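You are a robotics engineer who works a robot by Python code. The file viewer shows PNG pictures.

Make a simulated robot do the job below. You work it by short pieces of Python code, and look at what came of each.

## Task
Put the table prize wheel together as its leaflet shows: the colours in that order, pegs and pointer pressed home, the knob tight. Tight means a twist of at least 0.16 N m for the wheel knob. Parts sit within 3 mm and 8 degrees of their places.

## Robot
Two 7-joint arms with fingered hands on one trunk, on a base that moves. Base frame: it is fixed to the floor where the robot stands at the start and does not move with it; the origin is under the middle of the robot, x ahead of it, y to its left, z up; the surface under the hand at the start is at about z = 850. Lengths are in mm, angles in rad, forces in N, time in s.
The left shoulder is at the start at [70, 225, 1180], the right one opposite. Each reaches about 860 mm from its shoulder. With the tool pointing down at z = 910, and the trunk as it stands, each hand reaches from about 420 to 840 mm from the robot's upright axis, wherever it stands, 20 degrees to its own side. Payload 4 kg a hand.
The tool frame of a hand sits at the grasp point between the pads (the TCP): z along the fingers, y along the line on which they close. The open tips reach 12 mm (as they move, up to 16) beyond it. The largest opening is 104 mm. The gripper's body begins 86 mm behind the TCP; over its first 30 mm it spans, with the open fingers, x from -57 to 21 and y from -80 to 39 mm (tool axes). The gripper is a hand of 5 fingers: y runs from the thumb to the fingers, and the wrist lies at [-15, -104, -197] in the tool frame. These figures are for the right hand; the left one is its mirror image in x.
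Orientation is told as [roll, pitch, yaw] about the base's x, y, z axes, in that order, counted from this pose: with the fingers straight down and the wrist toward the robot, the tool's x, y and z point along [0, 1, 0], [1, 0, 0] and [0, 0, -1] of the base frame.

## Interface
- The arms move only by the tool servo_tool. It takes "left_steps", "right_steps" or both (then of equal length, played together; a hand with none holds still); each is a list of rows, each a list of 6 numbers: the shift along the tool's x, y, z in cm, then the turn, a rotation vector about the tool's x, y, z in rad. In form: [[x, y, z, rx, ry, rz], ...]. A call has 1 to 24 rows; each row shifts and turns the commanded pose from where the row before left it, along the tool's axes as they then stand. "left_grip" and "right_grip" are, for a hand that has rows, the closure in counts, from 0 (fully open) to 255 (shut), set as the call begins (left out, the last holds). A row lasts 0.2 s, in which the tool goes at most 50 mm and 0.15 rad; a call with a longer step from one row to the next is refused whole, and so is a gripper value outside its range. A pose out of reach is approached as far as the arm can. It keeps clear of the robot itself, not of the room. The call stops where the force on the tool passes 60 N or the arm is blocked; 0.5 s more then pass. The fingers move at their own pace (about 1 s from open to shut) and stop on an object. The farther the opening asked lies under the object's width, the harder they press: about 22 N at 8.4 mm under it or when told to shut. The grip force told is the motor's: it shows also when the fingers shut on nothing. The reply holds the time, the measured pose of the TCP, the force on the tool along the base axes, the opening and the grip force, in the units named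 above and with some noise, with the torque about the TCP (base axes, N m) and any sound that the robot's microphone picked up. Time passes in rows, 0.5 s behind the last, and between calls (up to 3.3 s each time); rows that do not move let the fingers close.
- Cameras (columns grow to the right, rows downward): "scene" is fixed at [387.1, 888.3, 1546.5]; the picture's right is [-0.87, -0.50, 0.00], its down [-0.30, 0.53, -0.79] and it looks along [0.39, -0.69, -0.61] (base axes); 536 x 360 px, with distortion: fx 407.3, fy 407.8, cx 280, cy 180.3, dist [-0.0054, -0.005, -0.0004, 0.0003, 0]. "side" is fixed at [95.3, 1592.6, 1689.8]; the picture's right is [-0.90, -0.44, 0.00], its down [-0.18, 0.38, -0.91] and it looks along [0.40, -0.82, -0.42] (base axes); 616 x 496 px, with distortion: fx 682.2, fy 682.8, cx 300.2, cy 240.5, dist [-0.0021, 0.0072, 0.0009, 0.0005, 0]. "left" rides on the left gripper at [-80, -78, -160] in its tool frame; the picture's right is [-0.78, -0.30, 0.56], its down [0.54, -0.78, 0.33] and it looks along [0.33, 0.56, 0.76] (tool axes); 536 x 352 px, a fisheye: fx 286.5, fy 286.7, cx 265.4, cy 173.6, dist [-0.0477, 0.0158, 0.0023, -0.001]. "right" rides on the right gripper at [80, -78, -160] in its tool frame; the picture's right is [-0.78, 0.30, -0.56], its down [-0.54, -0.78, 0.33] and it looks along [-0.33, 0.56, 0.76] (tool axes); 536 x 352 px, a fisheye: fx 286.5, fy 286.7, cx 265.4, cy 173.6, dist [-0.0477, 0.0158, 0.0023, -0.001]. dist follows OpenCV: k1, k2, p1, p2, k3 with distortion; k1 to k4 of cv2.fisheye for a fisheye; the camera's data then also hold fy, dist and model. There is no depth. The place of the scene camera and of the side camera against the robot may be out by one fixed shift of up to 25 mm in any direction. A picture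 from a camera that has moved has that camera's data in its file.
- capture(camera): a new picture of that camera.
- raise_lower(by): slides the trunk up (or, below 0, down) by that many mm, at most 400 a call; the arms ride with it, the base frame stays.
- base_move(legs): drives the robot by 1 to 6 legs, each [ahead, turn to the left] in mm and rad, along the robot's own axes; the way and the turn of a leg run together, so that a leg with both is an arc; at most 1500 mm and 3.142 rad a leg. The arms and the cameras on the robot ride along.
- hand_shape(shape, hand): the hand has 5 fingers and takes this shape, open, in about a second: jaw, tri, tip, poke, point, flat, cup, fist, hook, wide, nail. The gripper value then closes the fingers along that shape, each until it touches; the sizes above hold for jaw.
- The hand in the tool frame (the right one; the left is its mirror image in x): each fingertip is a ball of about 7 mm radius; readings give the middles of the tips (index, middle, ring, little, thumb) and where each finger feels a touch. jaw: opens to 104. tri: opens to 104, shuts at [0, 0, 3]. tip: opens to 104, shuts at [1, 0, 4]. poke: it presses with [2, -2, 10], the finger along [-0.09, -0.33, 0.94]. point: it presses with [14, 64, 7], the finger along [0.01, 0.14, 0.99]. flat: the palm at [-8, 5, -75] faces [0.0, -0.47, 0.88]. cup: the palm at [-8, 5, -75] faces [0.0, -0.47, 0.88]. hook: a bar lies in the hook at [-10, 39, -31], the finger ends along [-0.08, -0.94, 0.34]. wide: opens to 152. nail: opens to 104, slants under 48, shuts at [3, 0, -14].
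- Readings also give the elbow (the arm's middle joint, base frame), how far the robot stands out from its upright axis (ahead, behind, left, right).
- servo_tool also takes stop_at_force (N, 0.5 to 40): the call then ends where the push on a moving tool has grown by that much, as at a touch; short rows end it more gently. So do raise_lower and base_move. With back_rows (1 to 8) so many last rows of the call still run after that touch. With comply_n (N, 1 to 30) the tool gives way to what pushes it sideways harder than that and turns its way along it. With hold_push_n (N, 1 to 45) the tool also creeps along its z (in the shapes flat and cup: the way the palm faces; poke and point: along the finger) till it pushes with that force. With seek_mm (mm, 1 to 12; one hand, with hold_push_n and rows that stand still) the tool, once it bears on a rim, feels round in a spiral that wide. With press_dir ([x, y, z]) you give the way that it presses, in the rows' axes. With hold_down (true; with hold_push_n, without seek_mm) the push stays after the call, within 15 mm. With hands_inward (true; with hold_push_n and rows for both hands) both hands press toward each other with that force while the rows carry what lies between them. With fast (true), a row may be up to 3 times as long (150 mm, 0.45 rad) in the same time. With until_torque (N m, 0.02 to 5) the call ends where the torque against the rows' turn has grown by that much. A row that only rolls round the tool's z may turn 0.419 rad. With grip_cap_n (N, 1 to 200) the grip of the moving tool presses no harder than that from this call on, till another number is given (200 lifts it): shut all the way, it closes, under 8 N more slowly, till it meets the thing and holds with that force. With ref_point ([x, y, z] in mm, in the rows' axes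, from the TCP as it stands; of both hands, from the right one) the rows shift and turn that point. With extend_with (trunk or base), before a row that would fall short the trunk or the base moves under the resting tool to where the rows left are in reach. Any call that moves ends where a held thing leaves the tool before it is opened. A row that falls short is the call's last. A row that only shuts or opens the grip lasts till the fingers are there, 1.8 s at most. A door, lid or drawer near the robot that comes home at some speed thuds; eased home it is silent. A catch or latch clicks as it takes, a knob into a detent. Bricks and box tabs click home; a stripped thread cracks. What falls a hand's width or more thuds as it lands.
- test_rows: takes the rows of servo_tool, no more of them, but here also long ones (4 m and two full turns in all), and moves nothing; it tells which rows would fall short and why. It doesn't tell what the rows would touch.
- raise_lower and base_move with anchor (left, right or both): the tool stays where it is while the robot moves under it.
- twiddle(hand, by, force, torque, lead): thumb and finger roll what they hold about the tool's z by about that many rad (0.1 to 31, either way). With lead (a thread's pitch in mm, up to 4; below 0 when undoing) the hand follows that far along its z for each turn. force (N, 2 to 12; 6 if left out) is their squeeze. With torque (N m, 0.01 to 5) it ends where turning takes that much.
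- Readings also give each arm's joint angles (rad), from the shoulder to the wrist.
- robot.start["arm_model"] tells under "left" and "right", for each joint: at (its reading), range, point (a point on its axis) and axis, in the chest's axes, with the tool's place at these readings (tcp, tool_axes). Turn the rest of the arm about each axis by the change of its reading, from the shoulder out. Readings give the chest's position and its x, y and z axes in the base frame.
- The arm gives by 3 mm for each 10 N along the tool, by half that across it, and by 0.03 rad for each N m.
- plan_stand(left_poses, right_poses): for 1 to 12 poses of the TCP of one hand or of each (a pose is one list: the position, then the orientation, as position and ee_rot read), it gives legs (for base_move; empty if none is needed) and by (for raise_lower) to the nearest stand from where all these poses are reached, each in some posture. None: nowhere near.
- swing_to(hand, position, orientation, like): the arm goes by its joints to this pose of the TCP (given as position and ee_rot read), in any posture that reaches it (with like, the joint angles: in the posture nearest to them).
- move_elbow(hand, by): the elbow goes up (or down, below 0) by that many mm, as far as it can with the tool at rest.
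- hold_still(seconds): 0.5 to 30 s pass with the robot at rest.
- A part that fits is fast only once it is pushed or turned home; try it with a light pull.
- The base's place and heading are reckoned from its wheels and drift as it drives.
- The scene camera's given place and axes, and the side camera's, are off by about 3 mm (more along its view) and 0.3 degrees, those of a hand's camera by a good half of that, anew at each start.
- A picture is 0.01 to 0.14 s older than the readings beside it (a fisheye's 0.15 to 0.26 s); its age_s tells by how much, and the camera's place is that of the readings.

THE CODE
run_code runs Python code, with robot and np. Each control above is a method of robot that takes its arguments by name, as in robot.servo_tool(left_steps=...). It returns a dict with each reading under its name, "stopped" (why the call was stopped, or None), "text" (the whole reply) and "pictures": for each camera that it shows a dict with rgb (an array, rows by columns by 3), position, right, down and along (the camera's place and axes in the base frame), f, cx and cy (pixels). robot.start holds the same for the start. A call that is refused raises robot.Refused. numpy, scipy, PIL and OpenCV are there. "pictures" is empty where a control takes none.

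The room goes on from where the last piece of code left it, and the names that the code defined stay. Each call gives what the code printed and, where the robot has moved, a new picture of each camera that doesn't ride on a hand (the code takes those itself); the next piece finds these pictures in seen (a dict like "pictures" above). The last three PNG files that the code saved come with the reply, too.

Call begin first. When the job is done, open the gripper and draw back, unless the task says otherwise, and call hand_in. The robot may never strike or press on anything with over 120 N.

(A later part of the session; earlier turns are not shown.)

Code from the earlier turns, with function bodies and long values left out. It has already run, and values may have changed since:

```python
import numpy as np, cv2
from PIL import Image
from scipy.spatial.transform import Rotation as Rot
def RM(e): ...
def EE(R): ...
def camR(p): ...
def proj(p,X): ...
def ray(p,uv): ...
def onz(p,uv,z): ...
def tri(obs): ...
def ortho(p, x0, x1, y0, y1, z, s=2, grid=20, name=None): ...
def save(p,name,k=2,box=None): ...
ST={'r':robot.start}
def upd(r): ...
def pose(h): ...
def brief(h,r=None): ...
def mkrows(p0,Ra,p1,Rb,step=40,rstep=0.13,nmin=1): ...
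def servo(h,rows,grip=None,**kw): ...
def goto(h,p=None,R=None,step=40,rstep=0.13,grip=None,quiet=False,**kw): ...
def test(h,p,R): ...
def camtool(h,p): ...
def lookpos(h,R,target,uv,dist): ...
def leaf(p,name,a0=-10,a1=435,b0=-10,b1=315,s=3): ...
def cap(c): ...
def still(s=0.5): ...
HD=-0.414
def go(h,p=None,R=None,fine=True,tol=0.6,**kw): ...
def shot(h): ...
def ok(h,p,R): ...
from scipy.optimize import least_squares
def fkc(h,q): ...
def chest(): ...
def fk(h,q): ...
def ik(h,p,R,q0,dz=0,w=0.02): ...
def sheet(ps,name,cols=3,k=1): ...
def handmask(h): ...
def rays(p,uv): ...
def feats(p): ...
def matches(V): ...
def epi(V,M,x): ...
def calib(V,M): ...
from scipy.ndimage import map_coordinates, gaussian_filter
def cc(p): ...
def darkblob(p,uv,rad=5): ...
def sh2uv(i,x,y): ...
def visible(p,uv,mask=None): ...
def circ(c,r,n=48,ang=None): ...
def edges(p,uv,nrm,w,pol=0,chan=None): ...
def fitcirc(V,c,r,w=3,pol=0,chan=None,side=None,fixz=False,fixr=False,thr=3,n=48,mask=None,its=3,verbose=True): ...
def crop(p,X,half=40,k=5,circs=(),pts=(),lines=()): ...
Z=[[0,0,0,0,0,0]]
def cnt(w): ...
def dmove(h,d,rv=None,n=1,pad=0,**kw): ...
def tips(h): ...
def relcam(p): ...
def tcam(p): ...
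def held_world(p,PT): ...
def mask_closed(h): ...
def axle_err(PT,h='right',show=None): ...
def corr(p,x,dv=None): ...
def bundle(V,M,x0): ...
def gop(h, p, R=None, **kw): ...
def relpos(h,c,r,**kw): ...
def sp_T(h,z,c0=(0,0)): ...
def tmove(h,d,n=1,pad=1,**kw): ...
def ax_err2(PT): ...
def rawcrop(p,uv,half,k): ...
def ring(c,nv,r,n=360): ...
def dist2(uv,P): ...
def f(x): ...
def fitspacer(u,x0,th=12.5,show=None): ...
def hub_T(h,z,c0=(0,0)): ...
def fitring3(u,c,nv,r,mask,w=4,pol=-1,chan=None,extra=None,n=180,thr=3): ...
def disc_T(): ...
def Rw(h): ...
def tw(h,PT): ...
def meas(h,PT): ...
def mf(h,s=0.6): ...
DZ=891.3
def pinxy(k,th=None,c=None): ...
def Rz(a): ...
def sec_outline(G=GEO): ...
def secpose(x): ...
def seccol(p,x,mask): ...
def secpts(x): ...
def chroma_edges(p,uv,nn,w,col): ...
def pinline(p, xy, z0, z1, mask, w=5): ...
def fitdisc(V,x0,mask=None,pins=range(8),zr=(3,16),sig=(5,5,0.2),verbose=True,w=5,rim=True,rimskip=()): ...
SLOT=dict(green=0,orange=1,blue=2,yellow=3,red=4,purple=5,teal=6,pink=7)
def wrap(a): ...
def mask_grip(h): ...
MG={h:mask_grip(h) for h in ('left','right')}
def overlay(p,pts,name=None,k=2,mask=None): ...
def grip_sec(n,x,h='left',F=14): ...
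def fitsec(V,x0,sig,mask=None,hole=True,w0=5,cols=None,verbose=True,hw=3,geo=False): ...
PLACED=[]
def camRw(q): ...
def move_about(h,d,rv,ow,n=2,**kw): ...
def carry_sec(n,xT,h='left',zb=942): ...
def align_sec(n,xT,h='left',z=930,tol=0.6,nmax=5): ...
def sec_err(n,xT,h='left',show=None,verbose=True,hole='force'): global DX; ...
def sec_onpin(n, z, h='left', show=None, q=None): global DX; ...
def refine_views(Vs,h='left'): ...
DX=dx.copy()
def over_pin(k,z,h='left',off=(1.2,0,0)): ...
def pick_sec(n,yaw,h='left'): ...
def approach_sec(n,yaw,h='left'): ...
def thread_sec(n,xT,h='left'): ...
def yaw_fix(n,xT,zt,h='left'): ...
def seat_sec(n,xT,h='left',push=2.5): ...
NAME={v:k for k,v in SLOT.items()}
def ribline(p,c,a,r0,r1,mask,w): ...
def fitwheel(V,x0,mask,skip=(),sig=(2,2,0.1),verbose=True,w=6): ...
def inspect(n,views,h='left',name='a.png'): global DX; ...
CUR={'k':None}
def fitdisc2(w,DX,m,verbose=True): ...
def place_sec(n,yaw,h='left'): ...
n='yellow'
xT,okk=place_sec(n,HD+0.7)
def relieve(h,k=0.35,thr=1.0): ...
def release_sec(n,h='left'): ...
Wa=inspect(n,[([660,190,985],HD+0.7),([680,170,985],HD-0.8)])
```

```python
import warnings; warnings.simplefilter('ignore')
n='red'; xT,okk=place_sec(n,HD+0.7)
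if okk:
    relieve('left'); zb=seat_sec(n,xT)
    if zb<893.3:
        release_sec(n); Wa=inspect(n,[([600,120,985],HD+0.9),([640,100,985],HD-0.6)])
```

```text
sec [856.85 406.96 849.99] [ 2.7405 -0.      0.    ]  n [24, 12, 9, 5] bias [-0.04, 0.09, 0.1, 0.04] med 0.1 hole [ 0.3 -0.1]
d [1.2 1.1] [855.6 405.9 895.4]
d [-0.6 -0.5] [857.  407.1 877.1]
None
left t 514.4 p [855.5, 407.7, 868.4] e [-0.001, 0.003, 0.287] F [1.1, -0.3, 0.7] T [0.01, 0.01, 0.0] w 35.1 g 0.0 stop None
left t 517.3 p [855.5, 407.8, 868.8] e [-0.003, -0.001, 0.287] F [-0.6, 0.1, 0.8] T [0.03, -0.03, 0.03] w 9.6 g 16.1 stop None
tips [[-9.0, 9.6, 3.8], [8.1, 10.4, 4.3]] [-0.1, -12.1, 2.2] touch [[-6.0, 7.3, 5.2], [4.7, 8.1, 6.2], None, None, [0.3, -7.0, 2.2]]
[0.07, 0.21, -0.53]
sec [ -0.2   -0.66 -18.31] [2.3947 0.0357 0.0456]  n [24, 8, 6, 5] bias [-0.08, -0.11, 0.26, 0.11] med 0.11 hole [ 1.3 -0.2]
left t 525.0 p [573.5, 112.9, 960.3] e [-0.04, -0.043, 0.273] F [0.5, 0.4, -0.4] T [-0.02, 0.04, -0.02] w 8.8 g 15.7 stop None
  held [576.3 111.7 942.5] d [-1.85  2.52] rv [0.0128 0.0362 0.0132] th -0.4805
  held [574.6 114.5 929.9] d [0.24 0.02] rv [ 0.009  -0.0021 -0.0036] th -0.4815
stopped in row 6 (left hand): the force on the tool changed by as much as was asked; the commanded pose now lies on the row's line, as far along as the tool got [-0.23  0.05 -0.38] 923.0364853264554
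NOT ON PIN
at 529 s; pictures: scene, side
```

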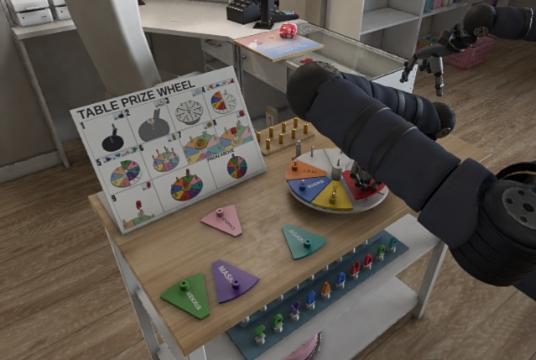

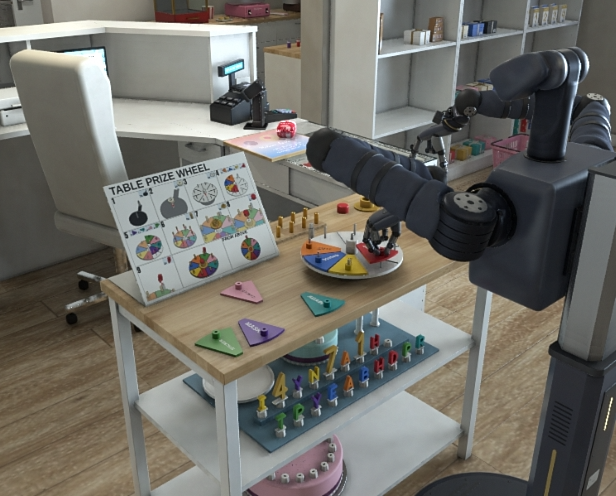

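```python
xT2,d,rv,ow,dx=sec_err(n,xT,show='a.png'); print(xT,xT2)
q=shot('left'); u=tcam(q); Image.fromarray(crop(u,[0,0,0],30,12,pts=[secpts(xT2)[-1]])).save('b.png')
```

```text
sec [ -0.2   -1.19 -17.92] [2.3746 0.0125 0.0149]  n [24, 9, 6, 5] bias [-0.05, -0.02, 0.28, 0.16] med 0.1 hole [ 1.4 -0.4]
wheel [673.4668  62.0417  -0.4888] rim 54 pins [(0, -0.1), (5, 0.1), (6, -0.0), (7, -0.3)] ribs [-0.0, -0.0, -0.3, 0.5, 0.5] sec [(1, 48, 0.87), (2, 34, 1.2)]
  held [575.1 113.1 923.2] d [-0.56  1.49] rv [ 0.0007 -0.001  -0.0103]
[ -0.14574382  -1.27339974 -18.05338022   2.3761015    0.00459977   0.01904178] [ -0.19899389  -1.18758797 -17.91896478   2.37462796   0.01250561   0.01490553]
at 529 s; pictures: a.png, b.png
```

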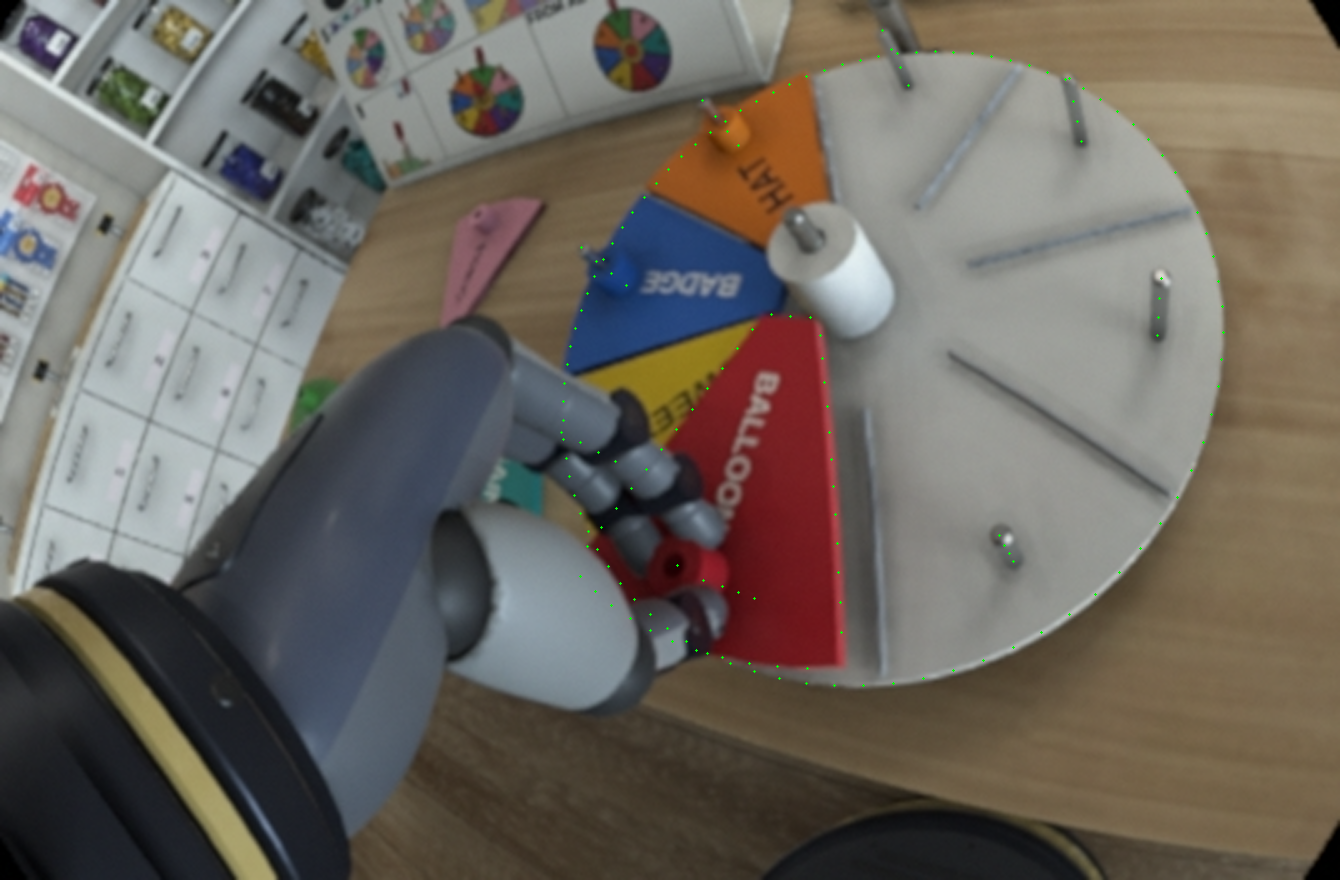

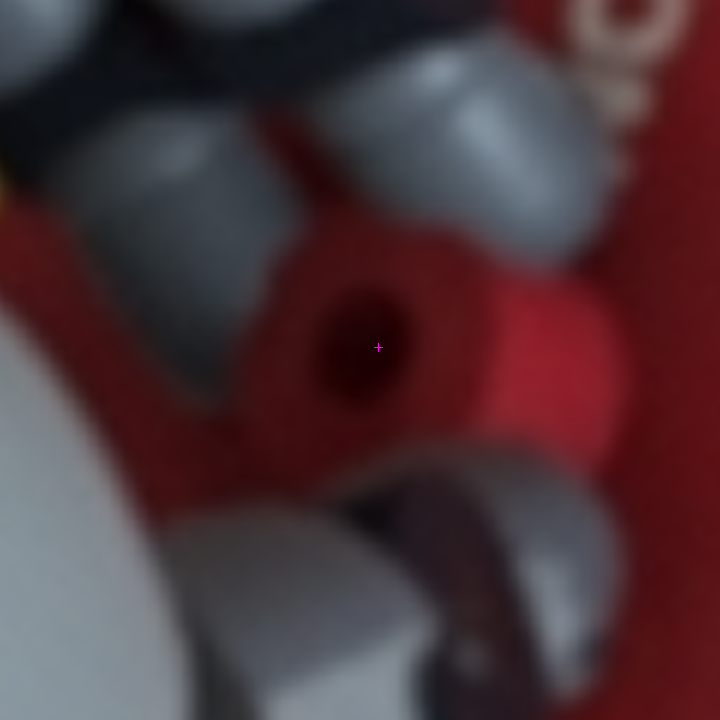

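```python
xT=xT2
dmove('left',[d[0],d[1]*0.8,2.5],n=2,pad=1); still()
xT,d,rv,ow,dx=sec_err(n,xT,verbose=False); print(d,ow)
r=dmove('left',[d[0]*.6,d[1]*.6,910-ow[2]],n=12,stop_at_force=3.5); F=mf('left'); zb=meas('left',xT[:3])[2]; print(r['stopped'],F,zb)
if zb<914:
    relieve('left'); yaw_fix(n,xT,900); x,er=sec_onpin(n,900,show='b.png'); relieve('left'); zb=seat_sec(n,xT)
    if zb<893.3:
        release_sec(n); Wa=inspect(n,[([600,120,985],HD+0.9),([640,100,985],HD-0.6)])
```

```text
[-0.12464348  1.0505879 ] [575.3284341  115.29197828 926.34311943]
None [-0.27 -0.24 -0.54] 909.5941767685073
  onpin z 907.4 off [ 0.3 -0.6] yaw err 0.0005 th -0.5079 tcp z 927.3
None [-0.07 -0.02 -0.33]
  onpin z 898.3 off [-0.4 -0.8] yaw err -0.0575 th -0.5082 tcp z 917.8
  onpin z 898.5 off [-0.5 -1. ] yaw err -0.0505 th -0.5102 tcp z 917.8
None [ 0.07 -0.29 -0.41]
  onpin z 895.7 off [-1.3 -1.2] yaw err 0.0062 th -0.5113 tcp z 914.6
pressed zb 891.6 [0.6, 0.8, 2.4]
  onpin z 892.1 off [-1.1 -0.5] yaw err 0.0089 th -0.5071 tcp z 909.3
wiggle 0.04 zb 891.1 [-1.1, 0.2, 2.9] [-0.02, 0.0, 0.0]
  onpin z 891.8 off [-1.1 -0.6] yaw err 0.0059 th -0.5141 tcp z 908.8
wiggle -0.08 zb 891.4 [-0.8, 0.9, 1.6] [0.0, 0.01, 0.03]
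  onpin z 892.2 off [-1.4 -0.4] yaw err 0.0097 th -0.5064 tcp z 909.2
wiggle 0.04 zb 892.3 [0.2, 0.8, 3.3] [0.04, -0.03, 0.01]
  onpin z 893.2 off [-1.9  0.3] yaw err 0.0127 th -0.5008 tcp z 910.0
wheel [673.9112  63.2476  -0.5028] rim 54 pins [(0, 0.0), (5, 0.1), (6, -0.1), (7, -0.2)] ribs [0.2, 0.2, 0.2, -0.0] sec [(1, 50, 0.59), (2, 34, 1.4), (4, 15, 0.25)]
wheel [673.8575  62.7153  -0.5016] rim 78 pins [(0, -0.3), (6, -0.1), (7, -0.3)] ribs [-0.0, 0.3, 0.3] sec [(1, 50, 0.92), (2, 40, 0.33), (3, 24, 0.61), (4, 40, 0.98)]
wheel [674.1957  61.9392  -0.5052] rim 55 pins [(5, -0.1), (6, -0.3), (7, -0.5)] ribs [0.5, 0.3, -0.5, -1.0] sec [(2, 24, 0.3), (3, 48, 0.26), (4, 30, 0.89)]
[673.82552589  62.84486404  -0.50383878]
orange off [-0.7  0.1] yaw -0.0076 z [893.2 894.7 894.7 892.9 893. ]
blue off [ 0.2 -1.6] yaw -0.0199 z [892.6 895.1 894.8 892.8 891.7]
yellow off [ 0.3 -1.3] yaw 0.0075 z [892.4 894.2 893.7 893.4 891. ]
red off [ 0.9 -0.6] yaw 0.0062 z [892.2 892.5 892.5 892.3 892.1]
at 559 s; pictures: scene, side, b.png, a.png
```

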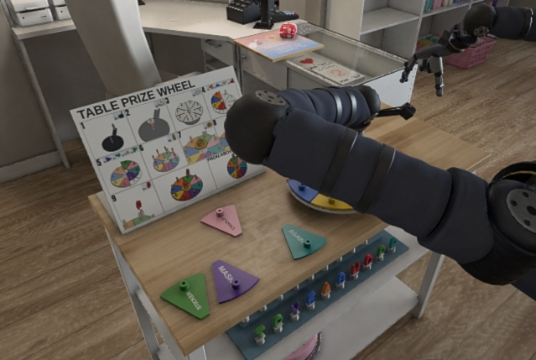

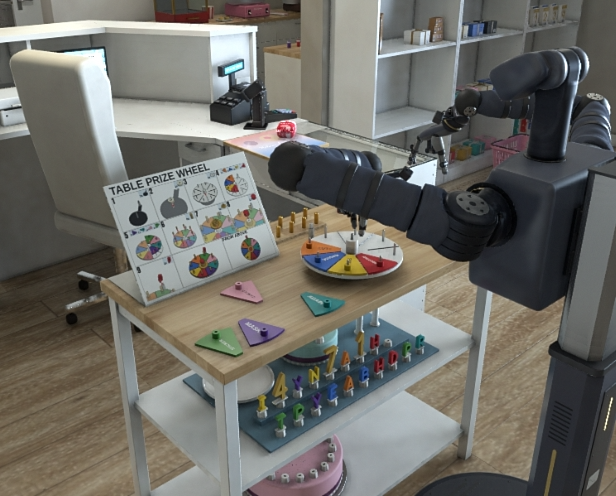

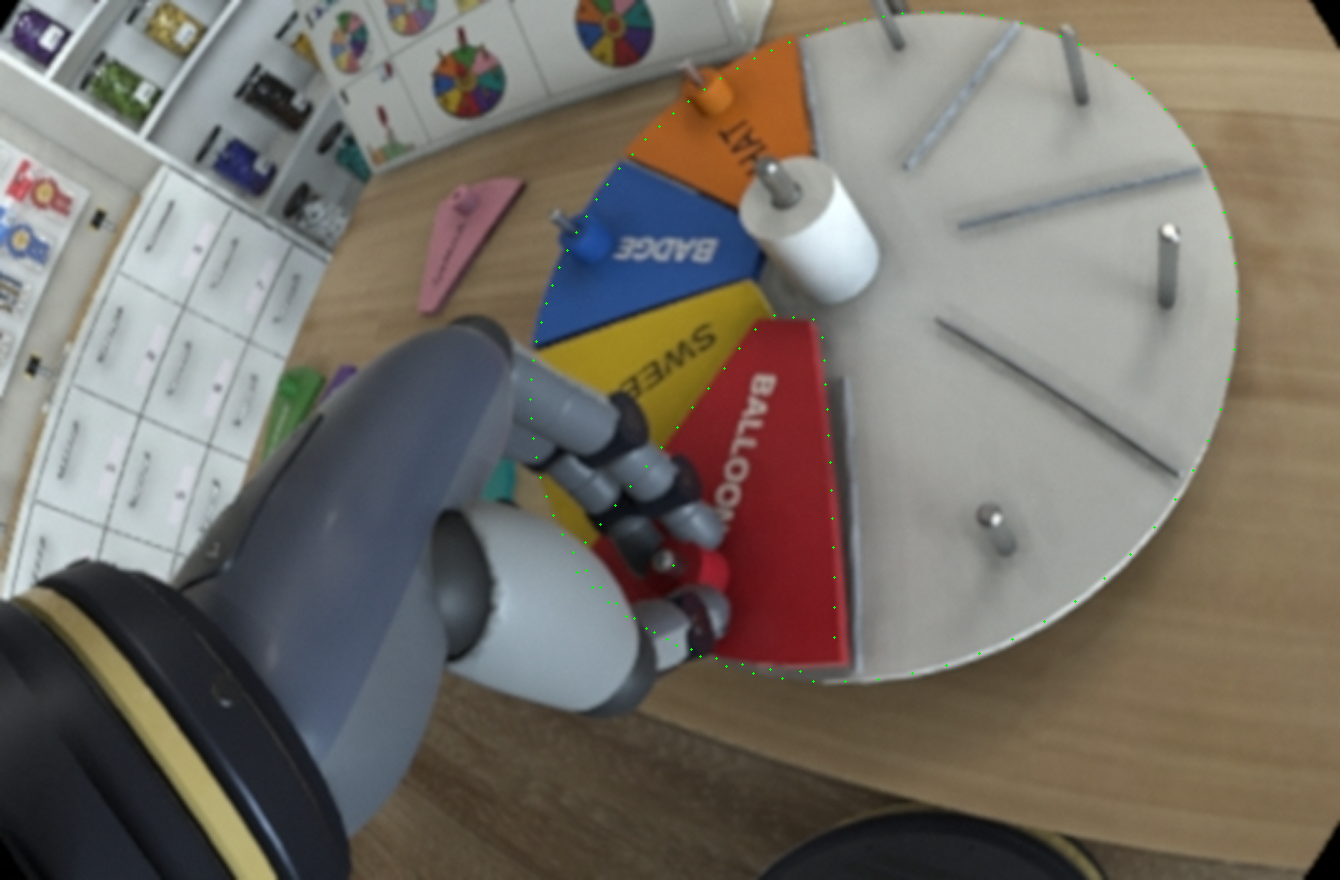

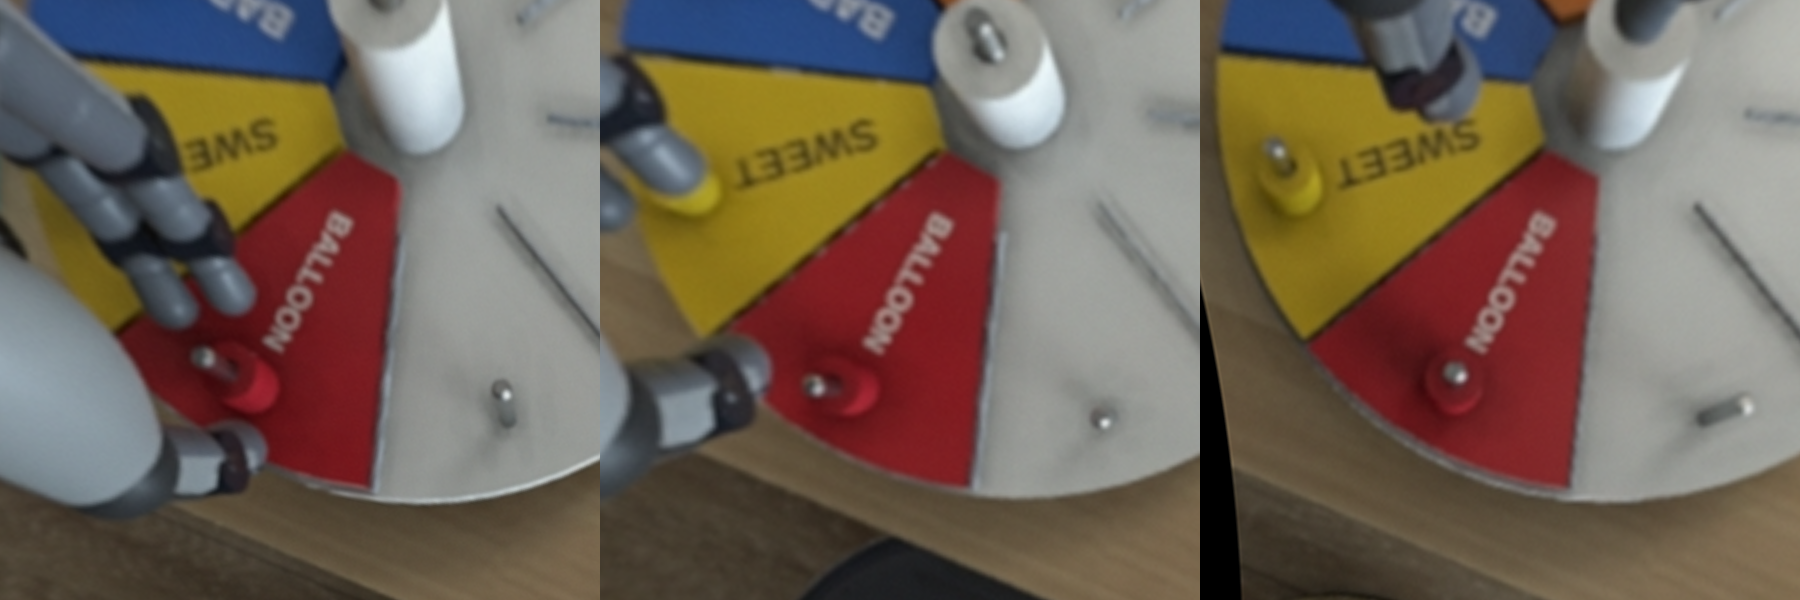

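```python
print(test('right',[450,-400,1080],[0,0,HD-0.3]))
gop('right',[450,-400,1080],[0,0,HD-0.3]); brief('right')
def thread_sec(n,xT,h='left'):
    assert carry_sec(n,xT,h)
    xT,d,rv,ow=align_sec(n,xT,h)
    for tr in range(3):
        r=dmove(h,[d[0]*.6,d[1]*.6,910-ow[2]],n=12,stop_at_force=3.2); F=mf(h); zb=meas(h,xT[:3])[2]; print(r['stopped'],F,zb)
        if zb<914: break
        xT,d,rv,ow,dx=sec_err(n,xT,h,verbose=False); print('  retry',d.round(2),ow.round(1),dx)
        if ow[2]<920: continue
        dmove(h,[d[0]*.8,d[1]*.8,2.5],n=2,pad=1); still(); xT,d,rv,ow,dx=sec_err(n,xT,h,verbose=False); print('  retry',d.round(2),ow.round(1),dx)
    return xT,zb
def full_sec(n,yaw,views,h='left'):
    global xT,Wa
    CUR['k']=SLOT[n]
    xT,q=pick_sec(n,yaw,h)
    xT,zb=thread_sec(n,xT,h)
    if zb>914: print('NOT ON PIN'); return
    relieve(h); yaw_fix(n,xT,900,h); x,er=sec_onpin(n,900,h,show='b.png'); relieve(h); zb=seat_sec(n,xT,h)
    if zb<893.3:
        release_sec(n,h); Wa=inspect(n,views,h)
    else: print('NOT SEATED')
n='purple'; full_sec(n,HD+0.4,[([610,60,985],HD+0.4),([650,60,985],HD-0.6)])
```

```text
every row is in reach
right fingertips at the last pose, as now bent (base frame): [[501.0, -430.0, 1077.0], [490.0, -444.0, 1076.0], [430.0, -413.0, 1135.0], [421.0, -420.0, 1142.0], [406.0, -360.0, 1079.0]]
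right t 562.0 p [450.0, -399.8, 1080.8] e [0.001, 0.003, -0.712] F [-0.3, 0.8, -0.2] T [0.0, -0.01, 0.01] w 98.1 g 0.1 stop None
sec [722.81 464.2  850.23] [ 2.7391 -0.     -0.0002]  n [24, 7, 11, 5] bias [-0.07, -0.45, -0.28, -0.26] med 0.15 hole [0.6 0. ]
d [-0.7  0.3] [723.5 463.9 896.6]
d [ 0.8 -0.7] [722.3 464.3 877. ]
None
left t 570.1 p [722.1, 464.8, 869.3] e [-0.004, -0.004, -0.014] F [0.1, -0.2, -0.5] T [-0.02, 0.01, 0.0] w 34.9 g 0.1 stop None
left t 573.1 p [722.1, 464.9, 869.3] e [-0.004, -0.004, -0.014] F [-0.9, 0.4, 0.3] T [0.04, -0.03, -0.03] w 12.2 g 15.9 stop None
tips [[-7.9, 9.7, 3.1], [9.6, 12.8, 3.1]] [-0.6, -11.5, 1.9] touch [[-4.3, 8.3, 3.1], [7.8, 7.5, 3.5], None, None, [1.2, -6.4, 2.5]]
[-0.36, -0.37, -0.45]
sec [  1.07   1.91 -19.14] [ 2.7529 -0.0005  0.0213]  n [24, 2, 7, 5] bias [-0.01, -0.27, -0.02, 0.04] med 0.06 hole []
left t 581.1 p [566.1, 29.4, 960.9] e [0.0, -0.024, 0.671] F [0.0, -0.4, -0.2] T [0.01, 0.02, -0.02] w 11.1 g 15.5 stop None
  held [565.8  31.1 944.5] d [-1.01  0.16] rv [-0.0431 -0.0561  0.0142] th -0.4982
  held [565.5  30.5 932.2] d [1.55 1.39] rv [-0.0037 -0.0072 -0.0033] th -0.4986
  held [567.6  31.7 930.1] d [-0.97  0.36] rv [-0.0049 -0.0047 -0.0087] th -0.4998
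  held [566.9  31.3 929.9] d [-0.18  0.02] rv [ 0.0077  0.0003 -0.0021] th -0.5003
None [ 0.12 -0.19 -0.35] 909.6784861441292
  onpin z 907.3 off [-0.2 -1. ] yaw err -0.0817 th -0.51 tcp z 924.8
None [-0.12 -0.48 -0.43]
  onpin z 898.5 off [-0.5 -1.4] yaw err 0.0408 th -0.5179 tcp z 915.3
  onpin z 898.1 off [-0.4 -1.2] yaw err 0.0415 th -0.5155 tcp z 915.3
None [-0.53 -0.17  1.2 ]
  onpin z 897.4 off [-2.2 -1.4] yaw err 0.0294 th -0.5127 tcp z 911.6
pressed zb 894.2 [0.1, 0.7, 1.7]
  onpin z 894.3 off [-3.2 -1.2] yaw err 0.0162 th -0.5056 tcp z 909.2
wiggle 0.04 zb 894.0 [0.8, -0.2, 0.8] [0.05, 0.02, -0.04]
  onpin z 894.3 off [-3.1 -1.1] yaw err 0.0017 th -0.5136 tcp z 909.0
wiggle -0.08 zb 894.4 [-0.9, 0.0, 1.6] [0.04, 0.0, 0.03]
  onpin z 894.5 off [-3.5 -1.4] yaw err 0.0086 th -0.5135 tcp z 909.4
wiggle 0.04 zb 894.6 [-0.1, 0.9, 0.3] [0.04, -0.02, 0.04]
  onpin z 895.5 off [-6.   0.9] yaw err 0.0387 th -0.4946 tcp z 909.6
NOT SEATED
at 606 s; pictures: scene, side, b.png
```

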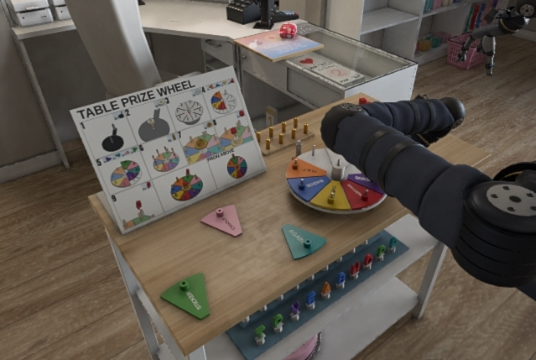

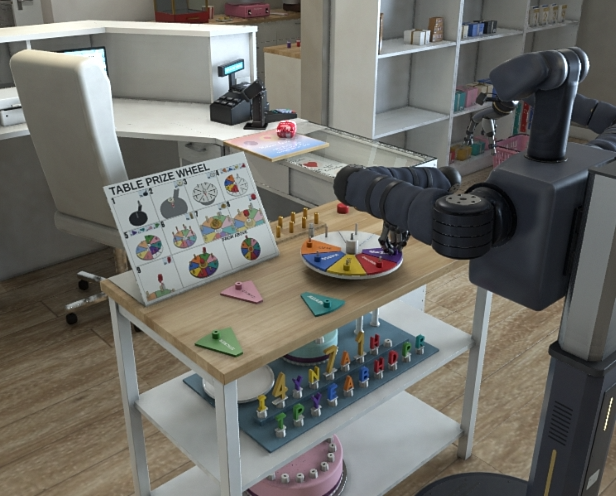

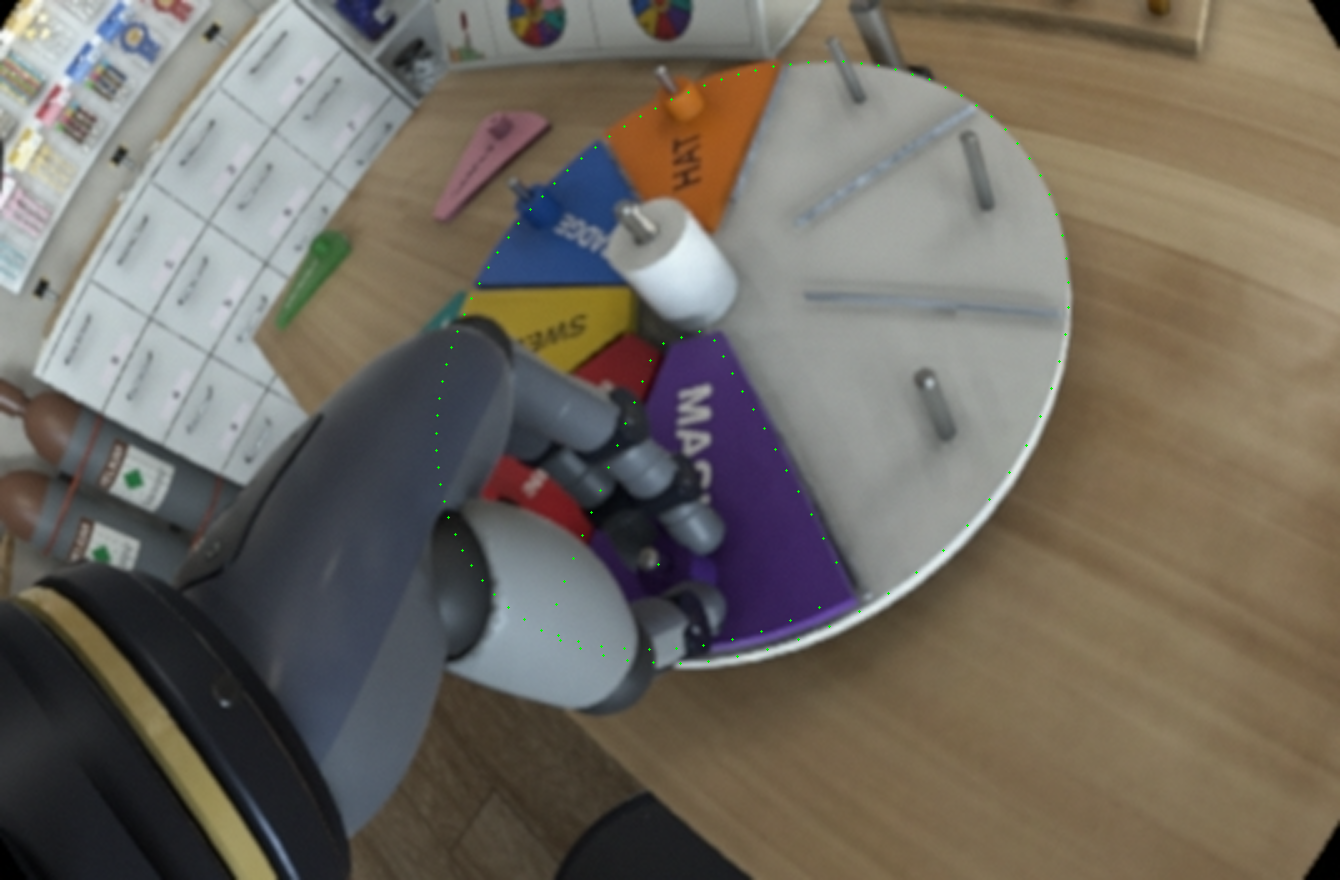

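```python
print(xT); brief('left'); tips('left')
release_sec(n); Wa=inspect(n,[([610,60,985],HD+0.4),([650,60,985],HD-0.6)])
```

```text
[ -0.29774362   1.62834731 -14.9169729    2.75197841   0.07917817   0.04589605]
left t 606.3 p [565.9, 30.4, 909.4] e [-0.084, -0.039, 0.67] F [-0.1, 0.9, 0.3] T [0.04, -0.02, 0.04] w 11.2 g 16.3 stop None
tips [[-8.1, 8.4, 3.1], [7.9, 14.7, 2.7]] [0.4, -11.1, 2.1] touch [[-4.1, 7.0, 2.5], [5.8, 9.9, 4.0], None, None, [1.9, -6.8, 2.0]]
wheel [674.0016  63.7821  -0.5207] rim 35 pins [(0, 0.0), (6, -0.0), (7, 0.2)] ribs [0.2, -1.0] sec [(1, 52, 0.57), (2, 38, 0.6), (4, 6, 0.09), (5, 20, 0.8)]
wheel [674.317   63.9264  -0.5247] rim 46 pins [(0, -0.2), (6, 0.2), (7, -0.1)] ribs [0.5, -0.8, -0.0, -0.3] sec [(1, 25, 1.05), (4, 40, 0.53), (5, 29, 1.07)]
wheel [674.357   62.4868  -0.5334] rim 36 pins [(6, -0.2), (7, -0.2)] ribs [-0.8, -1.1] sec [(2, 32, 0.28), (3, 21, 0.49), (4, 39, 0.49), (5, 37, 1.4)]
[673.89077453  63.51779616  -0.52700018]
orange off [-1.   0.9] yaw -0.0218 z [892.5 888.  888.4 892.3 893.9]
blue off [ 0.5 -3.1] yaw -0.0114 z [893.2 894.1 893.9 893.6 892.7]
yellow off [ 1.9 -2. ] yaw 0.0195 z [891.7 889.5 888.9 893.3 890.8]
red off [ 0.9 -0.9] yaw 0.0042 z [893.6 893.9 893.1 895.5 891.8]
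purple off [-0.8 -0.7] yaw -0.002 z [893.9 895.  895.9 891.6 895.8]
at 615 s; pictures: scene, side, a.png
```

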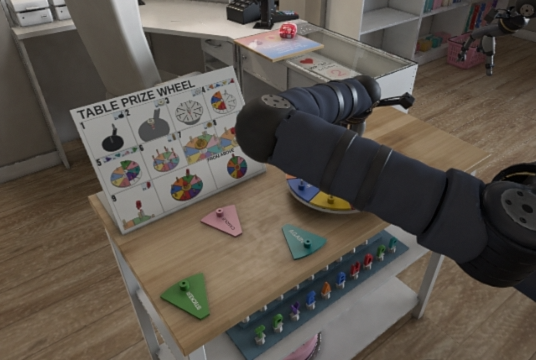

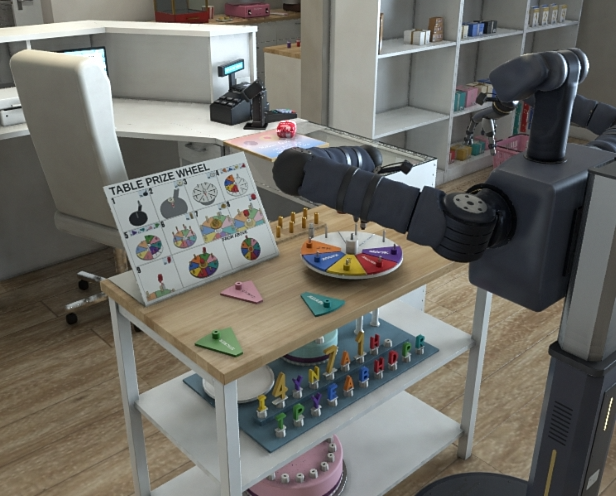

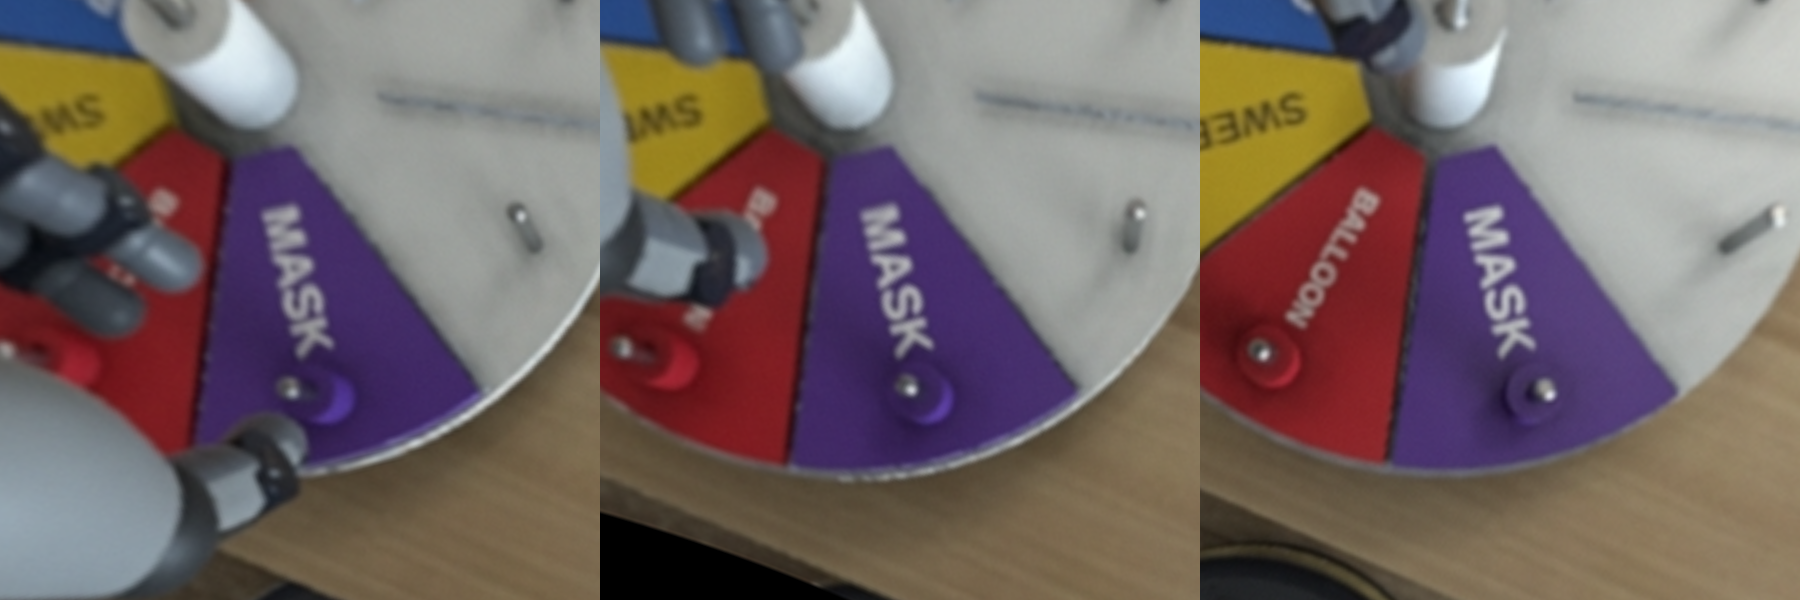

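```python
ANCH={}
_fitsec=fitsec
def grip_sec(n,x,h='left',F=14):
    servo(h,Z*3,cnt(8),grip_cap_n=6); servo(h,Z*2,255,grip_cap_n=F); still(); brief(h); tips(h)
    p=meas(h,[0,0,0]); R=pose(h)[1]; xT=[0.8,0,850-p[2],wrap(x[3]-EE(R)[2]),0,0]; ANCH['z']=xT[2]
    dmove(h,[0,0,20],n=4,pad=1); r=still(); print(r[h+'_mean force'])
    q=shot(h); xT=fit_inhand(tcam(q),xT,h,True); return xT,q
def fit_inhand(u,xT,h,verbose=False):
    x0=np.array(xT,float); x0[2]=ANCH['z']; x0[4:]=0
    return fitsec([u],x0,[3,3,.15,.1,.005,.005],MG[h],hole='force',verbose=verbose,w0=7,hw=3)
def sec_err(n,xT,h='left',show=None,verbose=True,hole='force'):
    global DX
    k=SLOT[n]; q=shot(h); u=tcam(q); w=cc(q)
    xT=fit_inhand(u,xT,h,verbose)
    m=MG[h].copy(); o,R=secpose(xT); P2,_,_=sec_outline(); hull=cv2.convexHull(np.round(proj(u,np.c_[P2,np.zeros(len(P2))]@R.T+o)).astype(np.int32))
    mm=np.zeros_like(m); cv2.fillConvexPoly(mm,hull,255); m[cv2.dilate(mm,np.ones((13,13),np.uint8))>0]=0
    dx=fitdisc2(w,DX,m,verbose=verbose)
    Rs=camRw(q)@R; ow=held_world(q,o); tgt=pinxy(k,dx[2],dx[:2])
    rv=Rot.from_matrix(Rz(dx[2]+k*np.pi/4)@Rs.T).as_rotvec(); d=tgt-ow[:2]
    if verbose: print('  held',ow.round(1),'d',d.round(2),'rv',rv.round(4))
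    if show:
        pts=[held_world(q,a) for a in secpts(xT)]+list(circ([*dx[:2],DZ],135.1,90)[0])+[[*pinxy(j,dx[2],dx[:2]),DZ+z] for j in range(8) for z in (0,11,22,33)]
        overlay(w,pts,show,2.5)
    DX[2]=dx[2]
    return xT,d,rv,ow,dx
n='teal'; CUR['k']=6
print(test('left',[*pinxy(6,DX[2],DX[:2]),985],[0,0,HD+1.55])); print(test('left',[*pinxy(6,DX[2],DX[:2]),908],[0,0,HD+1.65]))
xT,q=pick_sec(n,HD+0.1); overlay(tcam(q),secpts(xT),'a.png',2.5);
```

```text
every row is in reach
left fingertips at the last pose, as now bent (base frame): [[636.0, -16.0, 981.0], [619.0, -8.0, 981.0], [592.0, -29.0, 1041.0], [581.0, -25.0, 1047.0], [608.0, -55.0, 982.0]]
left hand would fall short: row 10 (row 10: the arm would meet the robot's body; short by 5.0 mm and 0.087 rad; no clear posture reaches the last pose from here; it does with the base 100.0 mm ahead and 0.0 to the left; it does with the tool turned by [-0.244, 0.087, 0.0] rad about the base axes; with extend_with the robot looks for a place from which the rows are in reach)
left fingertips at the last pose, as now bent (base frame): [[634.0, -14.0, 904.0], [617.0, -8.0, 904.0], [592.0, -31.0, 964.0], [580.0, -28.0, 970.0], [610.0, -56.0, 905.0]]
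sec [645.71 290.24 850.02] [ 2.7361  0.     -0.    ]  n [24, 2, 13, 4] bias [0.05, 0.29, -0.18, -0.14] med 0.21 hole [0.3 0.3]
d [-3.  -0.7] [648.7 290.9 897.2]
d [1.9 0.6] [643.1 290.  876.9]
None
left t 623.0 p [642.2, 288.8, 867.3] e [0.0, 0.0, -0.309] F [0.0, 0.6, 0.7] T [-0.03, 0.01, 0.0] w 34.5 g 0.0 stop None
left t 625.8 p [642.2, 289.0, 867.2] e [0.002, 0.0, -0.309] F [-0.4, 0.1, -0.7] T [0.01, -0.01, 0.03] w 10.8 g 16.7 stop None
tips [[-9.3, 11.4, 4.6], [8.9, 12.6, 3.8]] [-1.4, -11.8, 2.7] touch [[-5.5, 7.5, 3.5], [5.0, 10.4, 6.2], None, None, [-1.8, -6.2, 1.8]]
[-0.29, 0.06, -0.22]
sec [  1.19   0.37 -17.65] [3.0906 0.0013 0.0032]  n [24, 0, 9, 0] bias [-0.01, None, -0.25, None] med 0.25 hole [0.9 0.8]
at 627 s; pictures: scene, side, a.png
```

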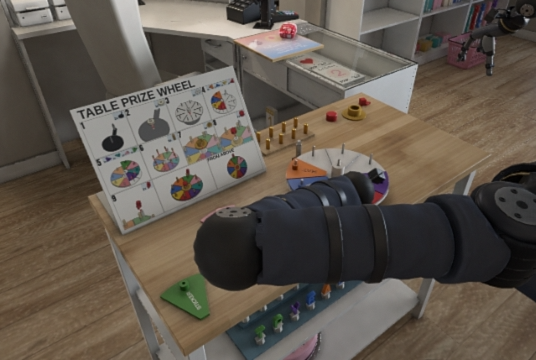

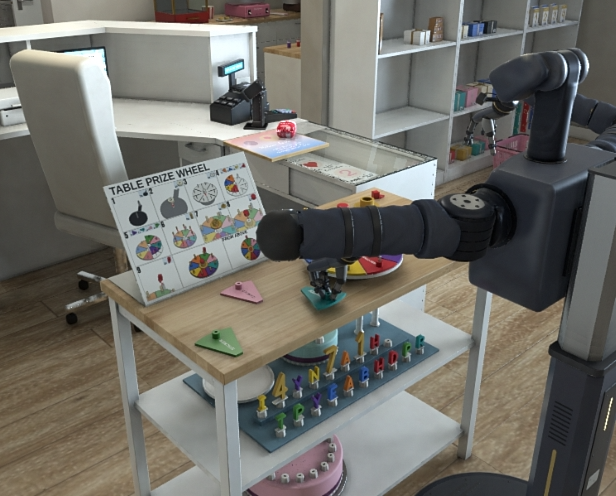

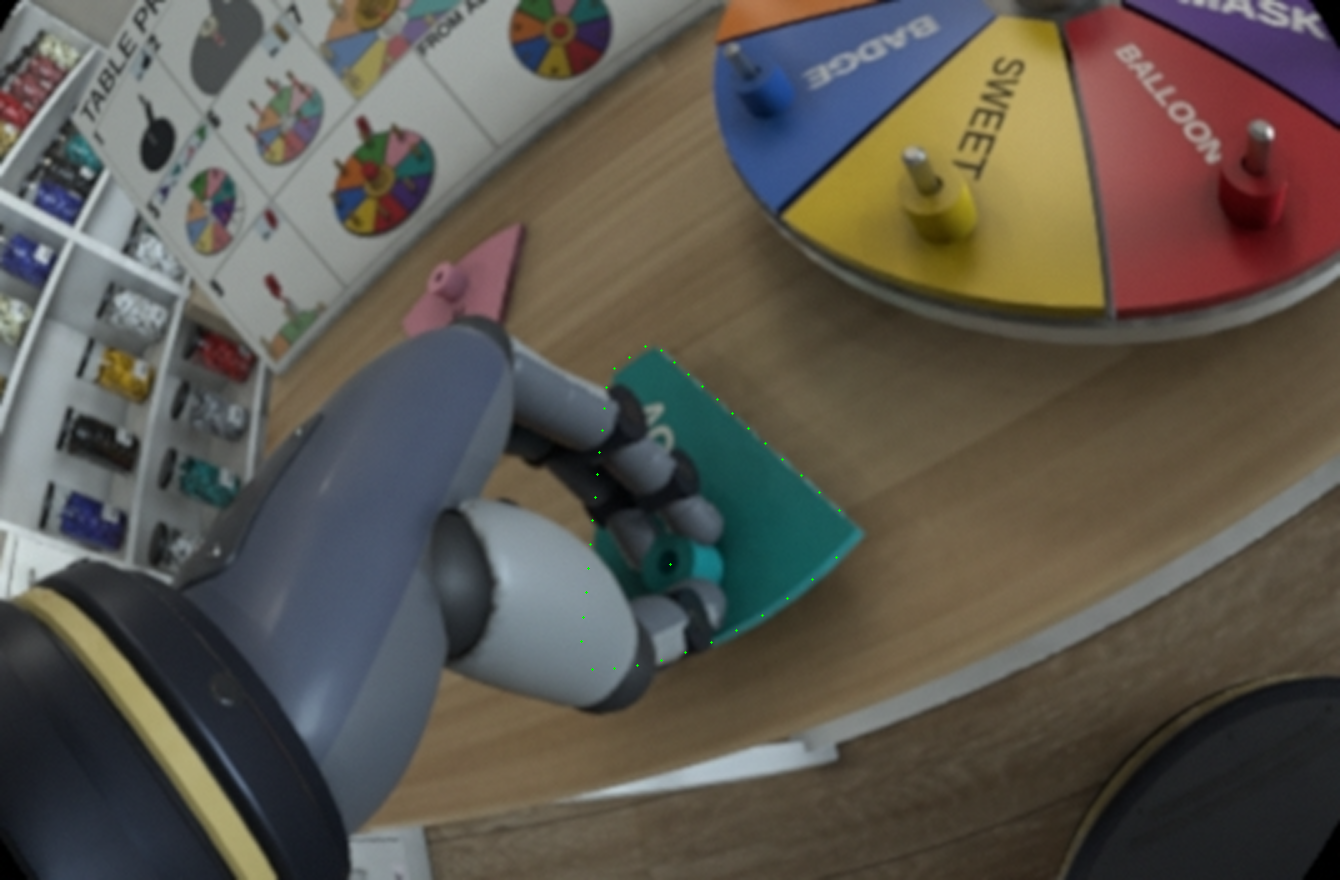

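```python
h='left'
carry_sec(n,xT); print(ST['r']['left_joint angles'],ST['r']['left_elbow'])
p,R=pose(h); e=EE(R)
for dy in (0,0.06,0.12): print(dy,test(h,[p[0],p[1],907],[e[0],e[1],e[2]+dy])[:200])
```

```text
left t 633.0 p [618.9, -31.6, 984.3] e [-0.002, -0.001, 1.094] F [0.2, -0.3, -0.7] T [0.01, 0.01, 0.02] w 11.2 g 16.3 stop None
[1.724, -0.367, -1.831, 0.843, 1.587, -2.012, 2.628] [539.6, 189.9, 1217.6]
0 every row is in reach
left fingertips at the last pose, as now bent (base frame): [[630.0, -26.0, 902.0], [616.0, -17.0, 903.0], [594.0, -26.0, 971.0], [583.0, -20.0, 976.0], [613.0, -42.0, 904.0]]
0.06 left hand would fall short: row 1, 2 (row 1: the arm would meet the robot's body; short by 8.0 mm and 0.0 rad; no clear posture reaches the last pose from here; it does with the base 100.0 mm ahead an
0.12 left hand would fall short: row 1, 2 (row 1: the arm would meet the robot's body; short by 38.0 mm and 0.052 rad; no clear posture reaches the last pose from here; it does with the base 100.0 mm ahead
at 633 s; pictures: scene, side
```

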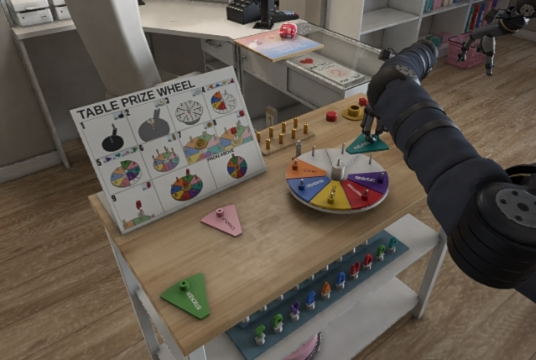

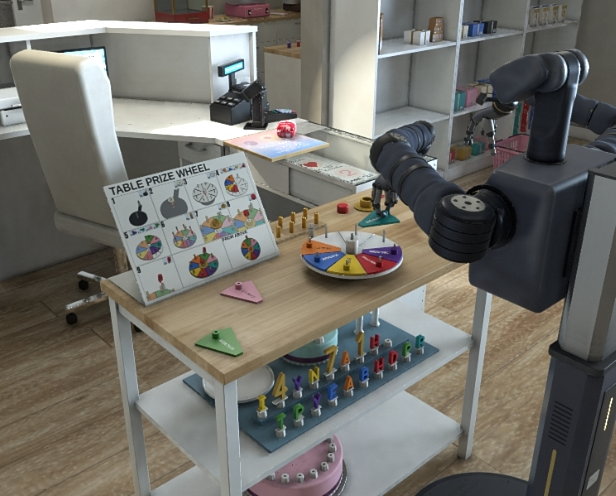

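```python
print(ST['r']['stopped'])
q0=np.array(ST['r']['left_joint angles']); fw=np.array([np.cos(HD),np.sin(HD),0]); lf=np.array([-np.sin(HD),np.cos(HD),0])
for adv in (0,50,90):
    for dz in (0,80,160):
        out=[]
        for z in (960,907):
            qq,er=ik('left',np.array([618.9,-31.6,z])-adv*fw,[0,0,1.094+0.08],q0,dz=dz); out.append((qq.round(2)[[1,3,5,6]],round(er,3)))
        print(adv,dz,out)
print(ST['r']['stands out'])
```

```text
None
0 0 [(array([-0.38,  0.8 , -1.99,  2.69]), np.float64(0.007)), (array([-0.38,  0.76, -1.99,  2.69]), np.float64(0.007))]
0 80 [(array([-0.38,  0.74, -1.99,  2.68]), np.float64(0.013)), (array([-0.38,  0.69, -1.96,  2.64]), np.float64(0.04))]
0 160 [(array([-0.38,  0.67, -1.91,  2.64]), np.float64(0.06)), (array([-0.38,  0.61, -1.78,  2.63]), np.float64(0.112))]
50 0 [(array([-0.35,  1.07, -1.89,  2.88]), np.float64(0.0)), (array([-0.35,  1.04, -1.88,  2.91]), np.float64(0.0))]
50 80 [(array([-0.35,  1.01, -1.88,  2.91]), np.float64(0.0)), (array([-0.35,  0.93, -1.89,  2.89]), np.float64(0.0))]
50 160 [(array([-0.36,  0.87, -1.9 ,  2.86]), np.float64(0.0)), (array([-0.38,  0.72, -1.93,  2.73]), np.float64(0.013))]
90 0 [(array([-0.36,  1.24, -1.78,  2.98]), np.float64(0.0)), (array([-0.38,  1.21, -1.72,  2.98]), np.float64(0.024))]
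90 80 [(array([-0.38,  1.18, -1.72,  2.98]), np.float64(0.036)), (array([-0.31,  1.08, -1.99,  2.98]), np.float64(0.04))]
90 160 [(array([-0.31,  1.05, -1.99,  2.98]), np.float64(0.015)), (array([-0.34,  0.92, -1.91,  2.94]), np.float64(0.0))]
[595.0, 270.0, 308.0, 612.0]
at 633 s; pictures: none, as the robot has not moved
```

```python
p0,R_=pose('left')
r=upd(robot.base_move(legs=[[55,0]],stop_at_force=10)); print(r['stopped'],r['robot x, y, heading']); still()
gop('left',p0,R_); brief('left'); print(ST['r']['left_joint angles'])
q=shot('left'); w=cc(q)
overlay(w,list(circ([*DX[:2],DZ],135.1,90)[0])+[[*pinxy(j,DX[2],DX[:2]),DZ+z] for j in range(8) for z in (0,11,22,33)],'a.png',2.5);
```

```text
None [218.3, 232.5, -0.411]
left t 636.9 p [619.5, -30.7, 984.0] e [0.002, -0.001, 1.095] F [0.7, -0.1, -0.9] T [0.02, -0.01, -0.03] w 10.7 g 16.3 stop None
[1.782, -0.297, -1.815, 1.141, 1.723, -2.012, 2.869]
at 637 s; pictures: scene, side, a.png
```

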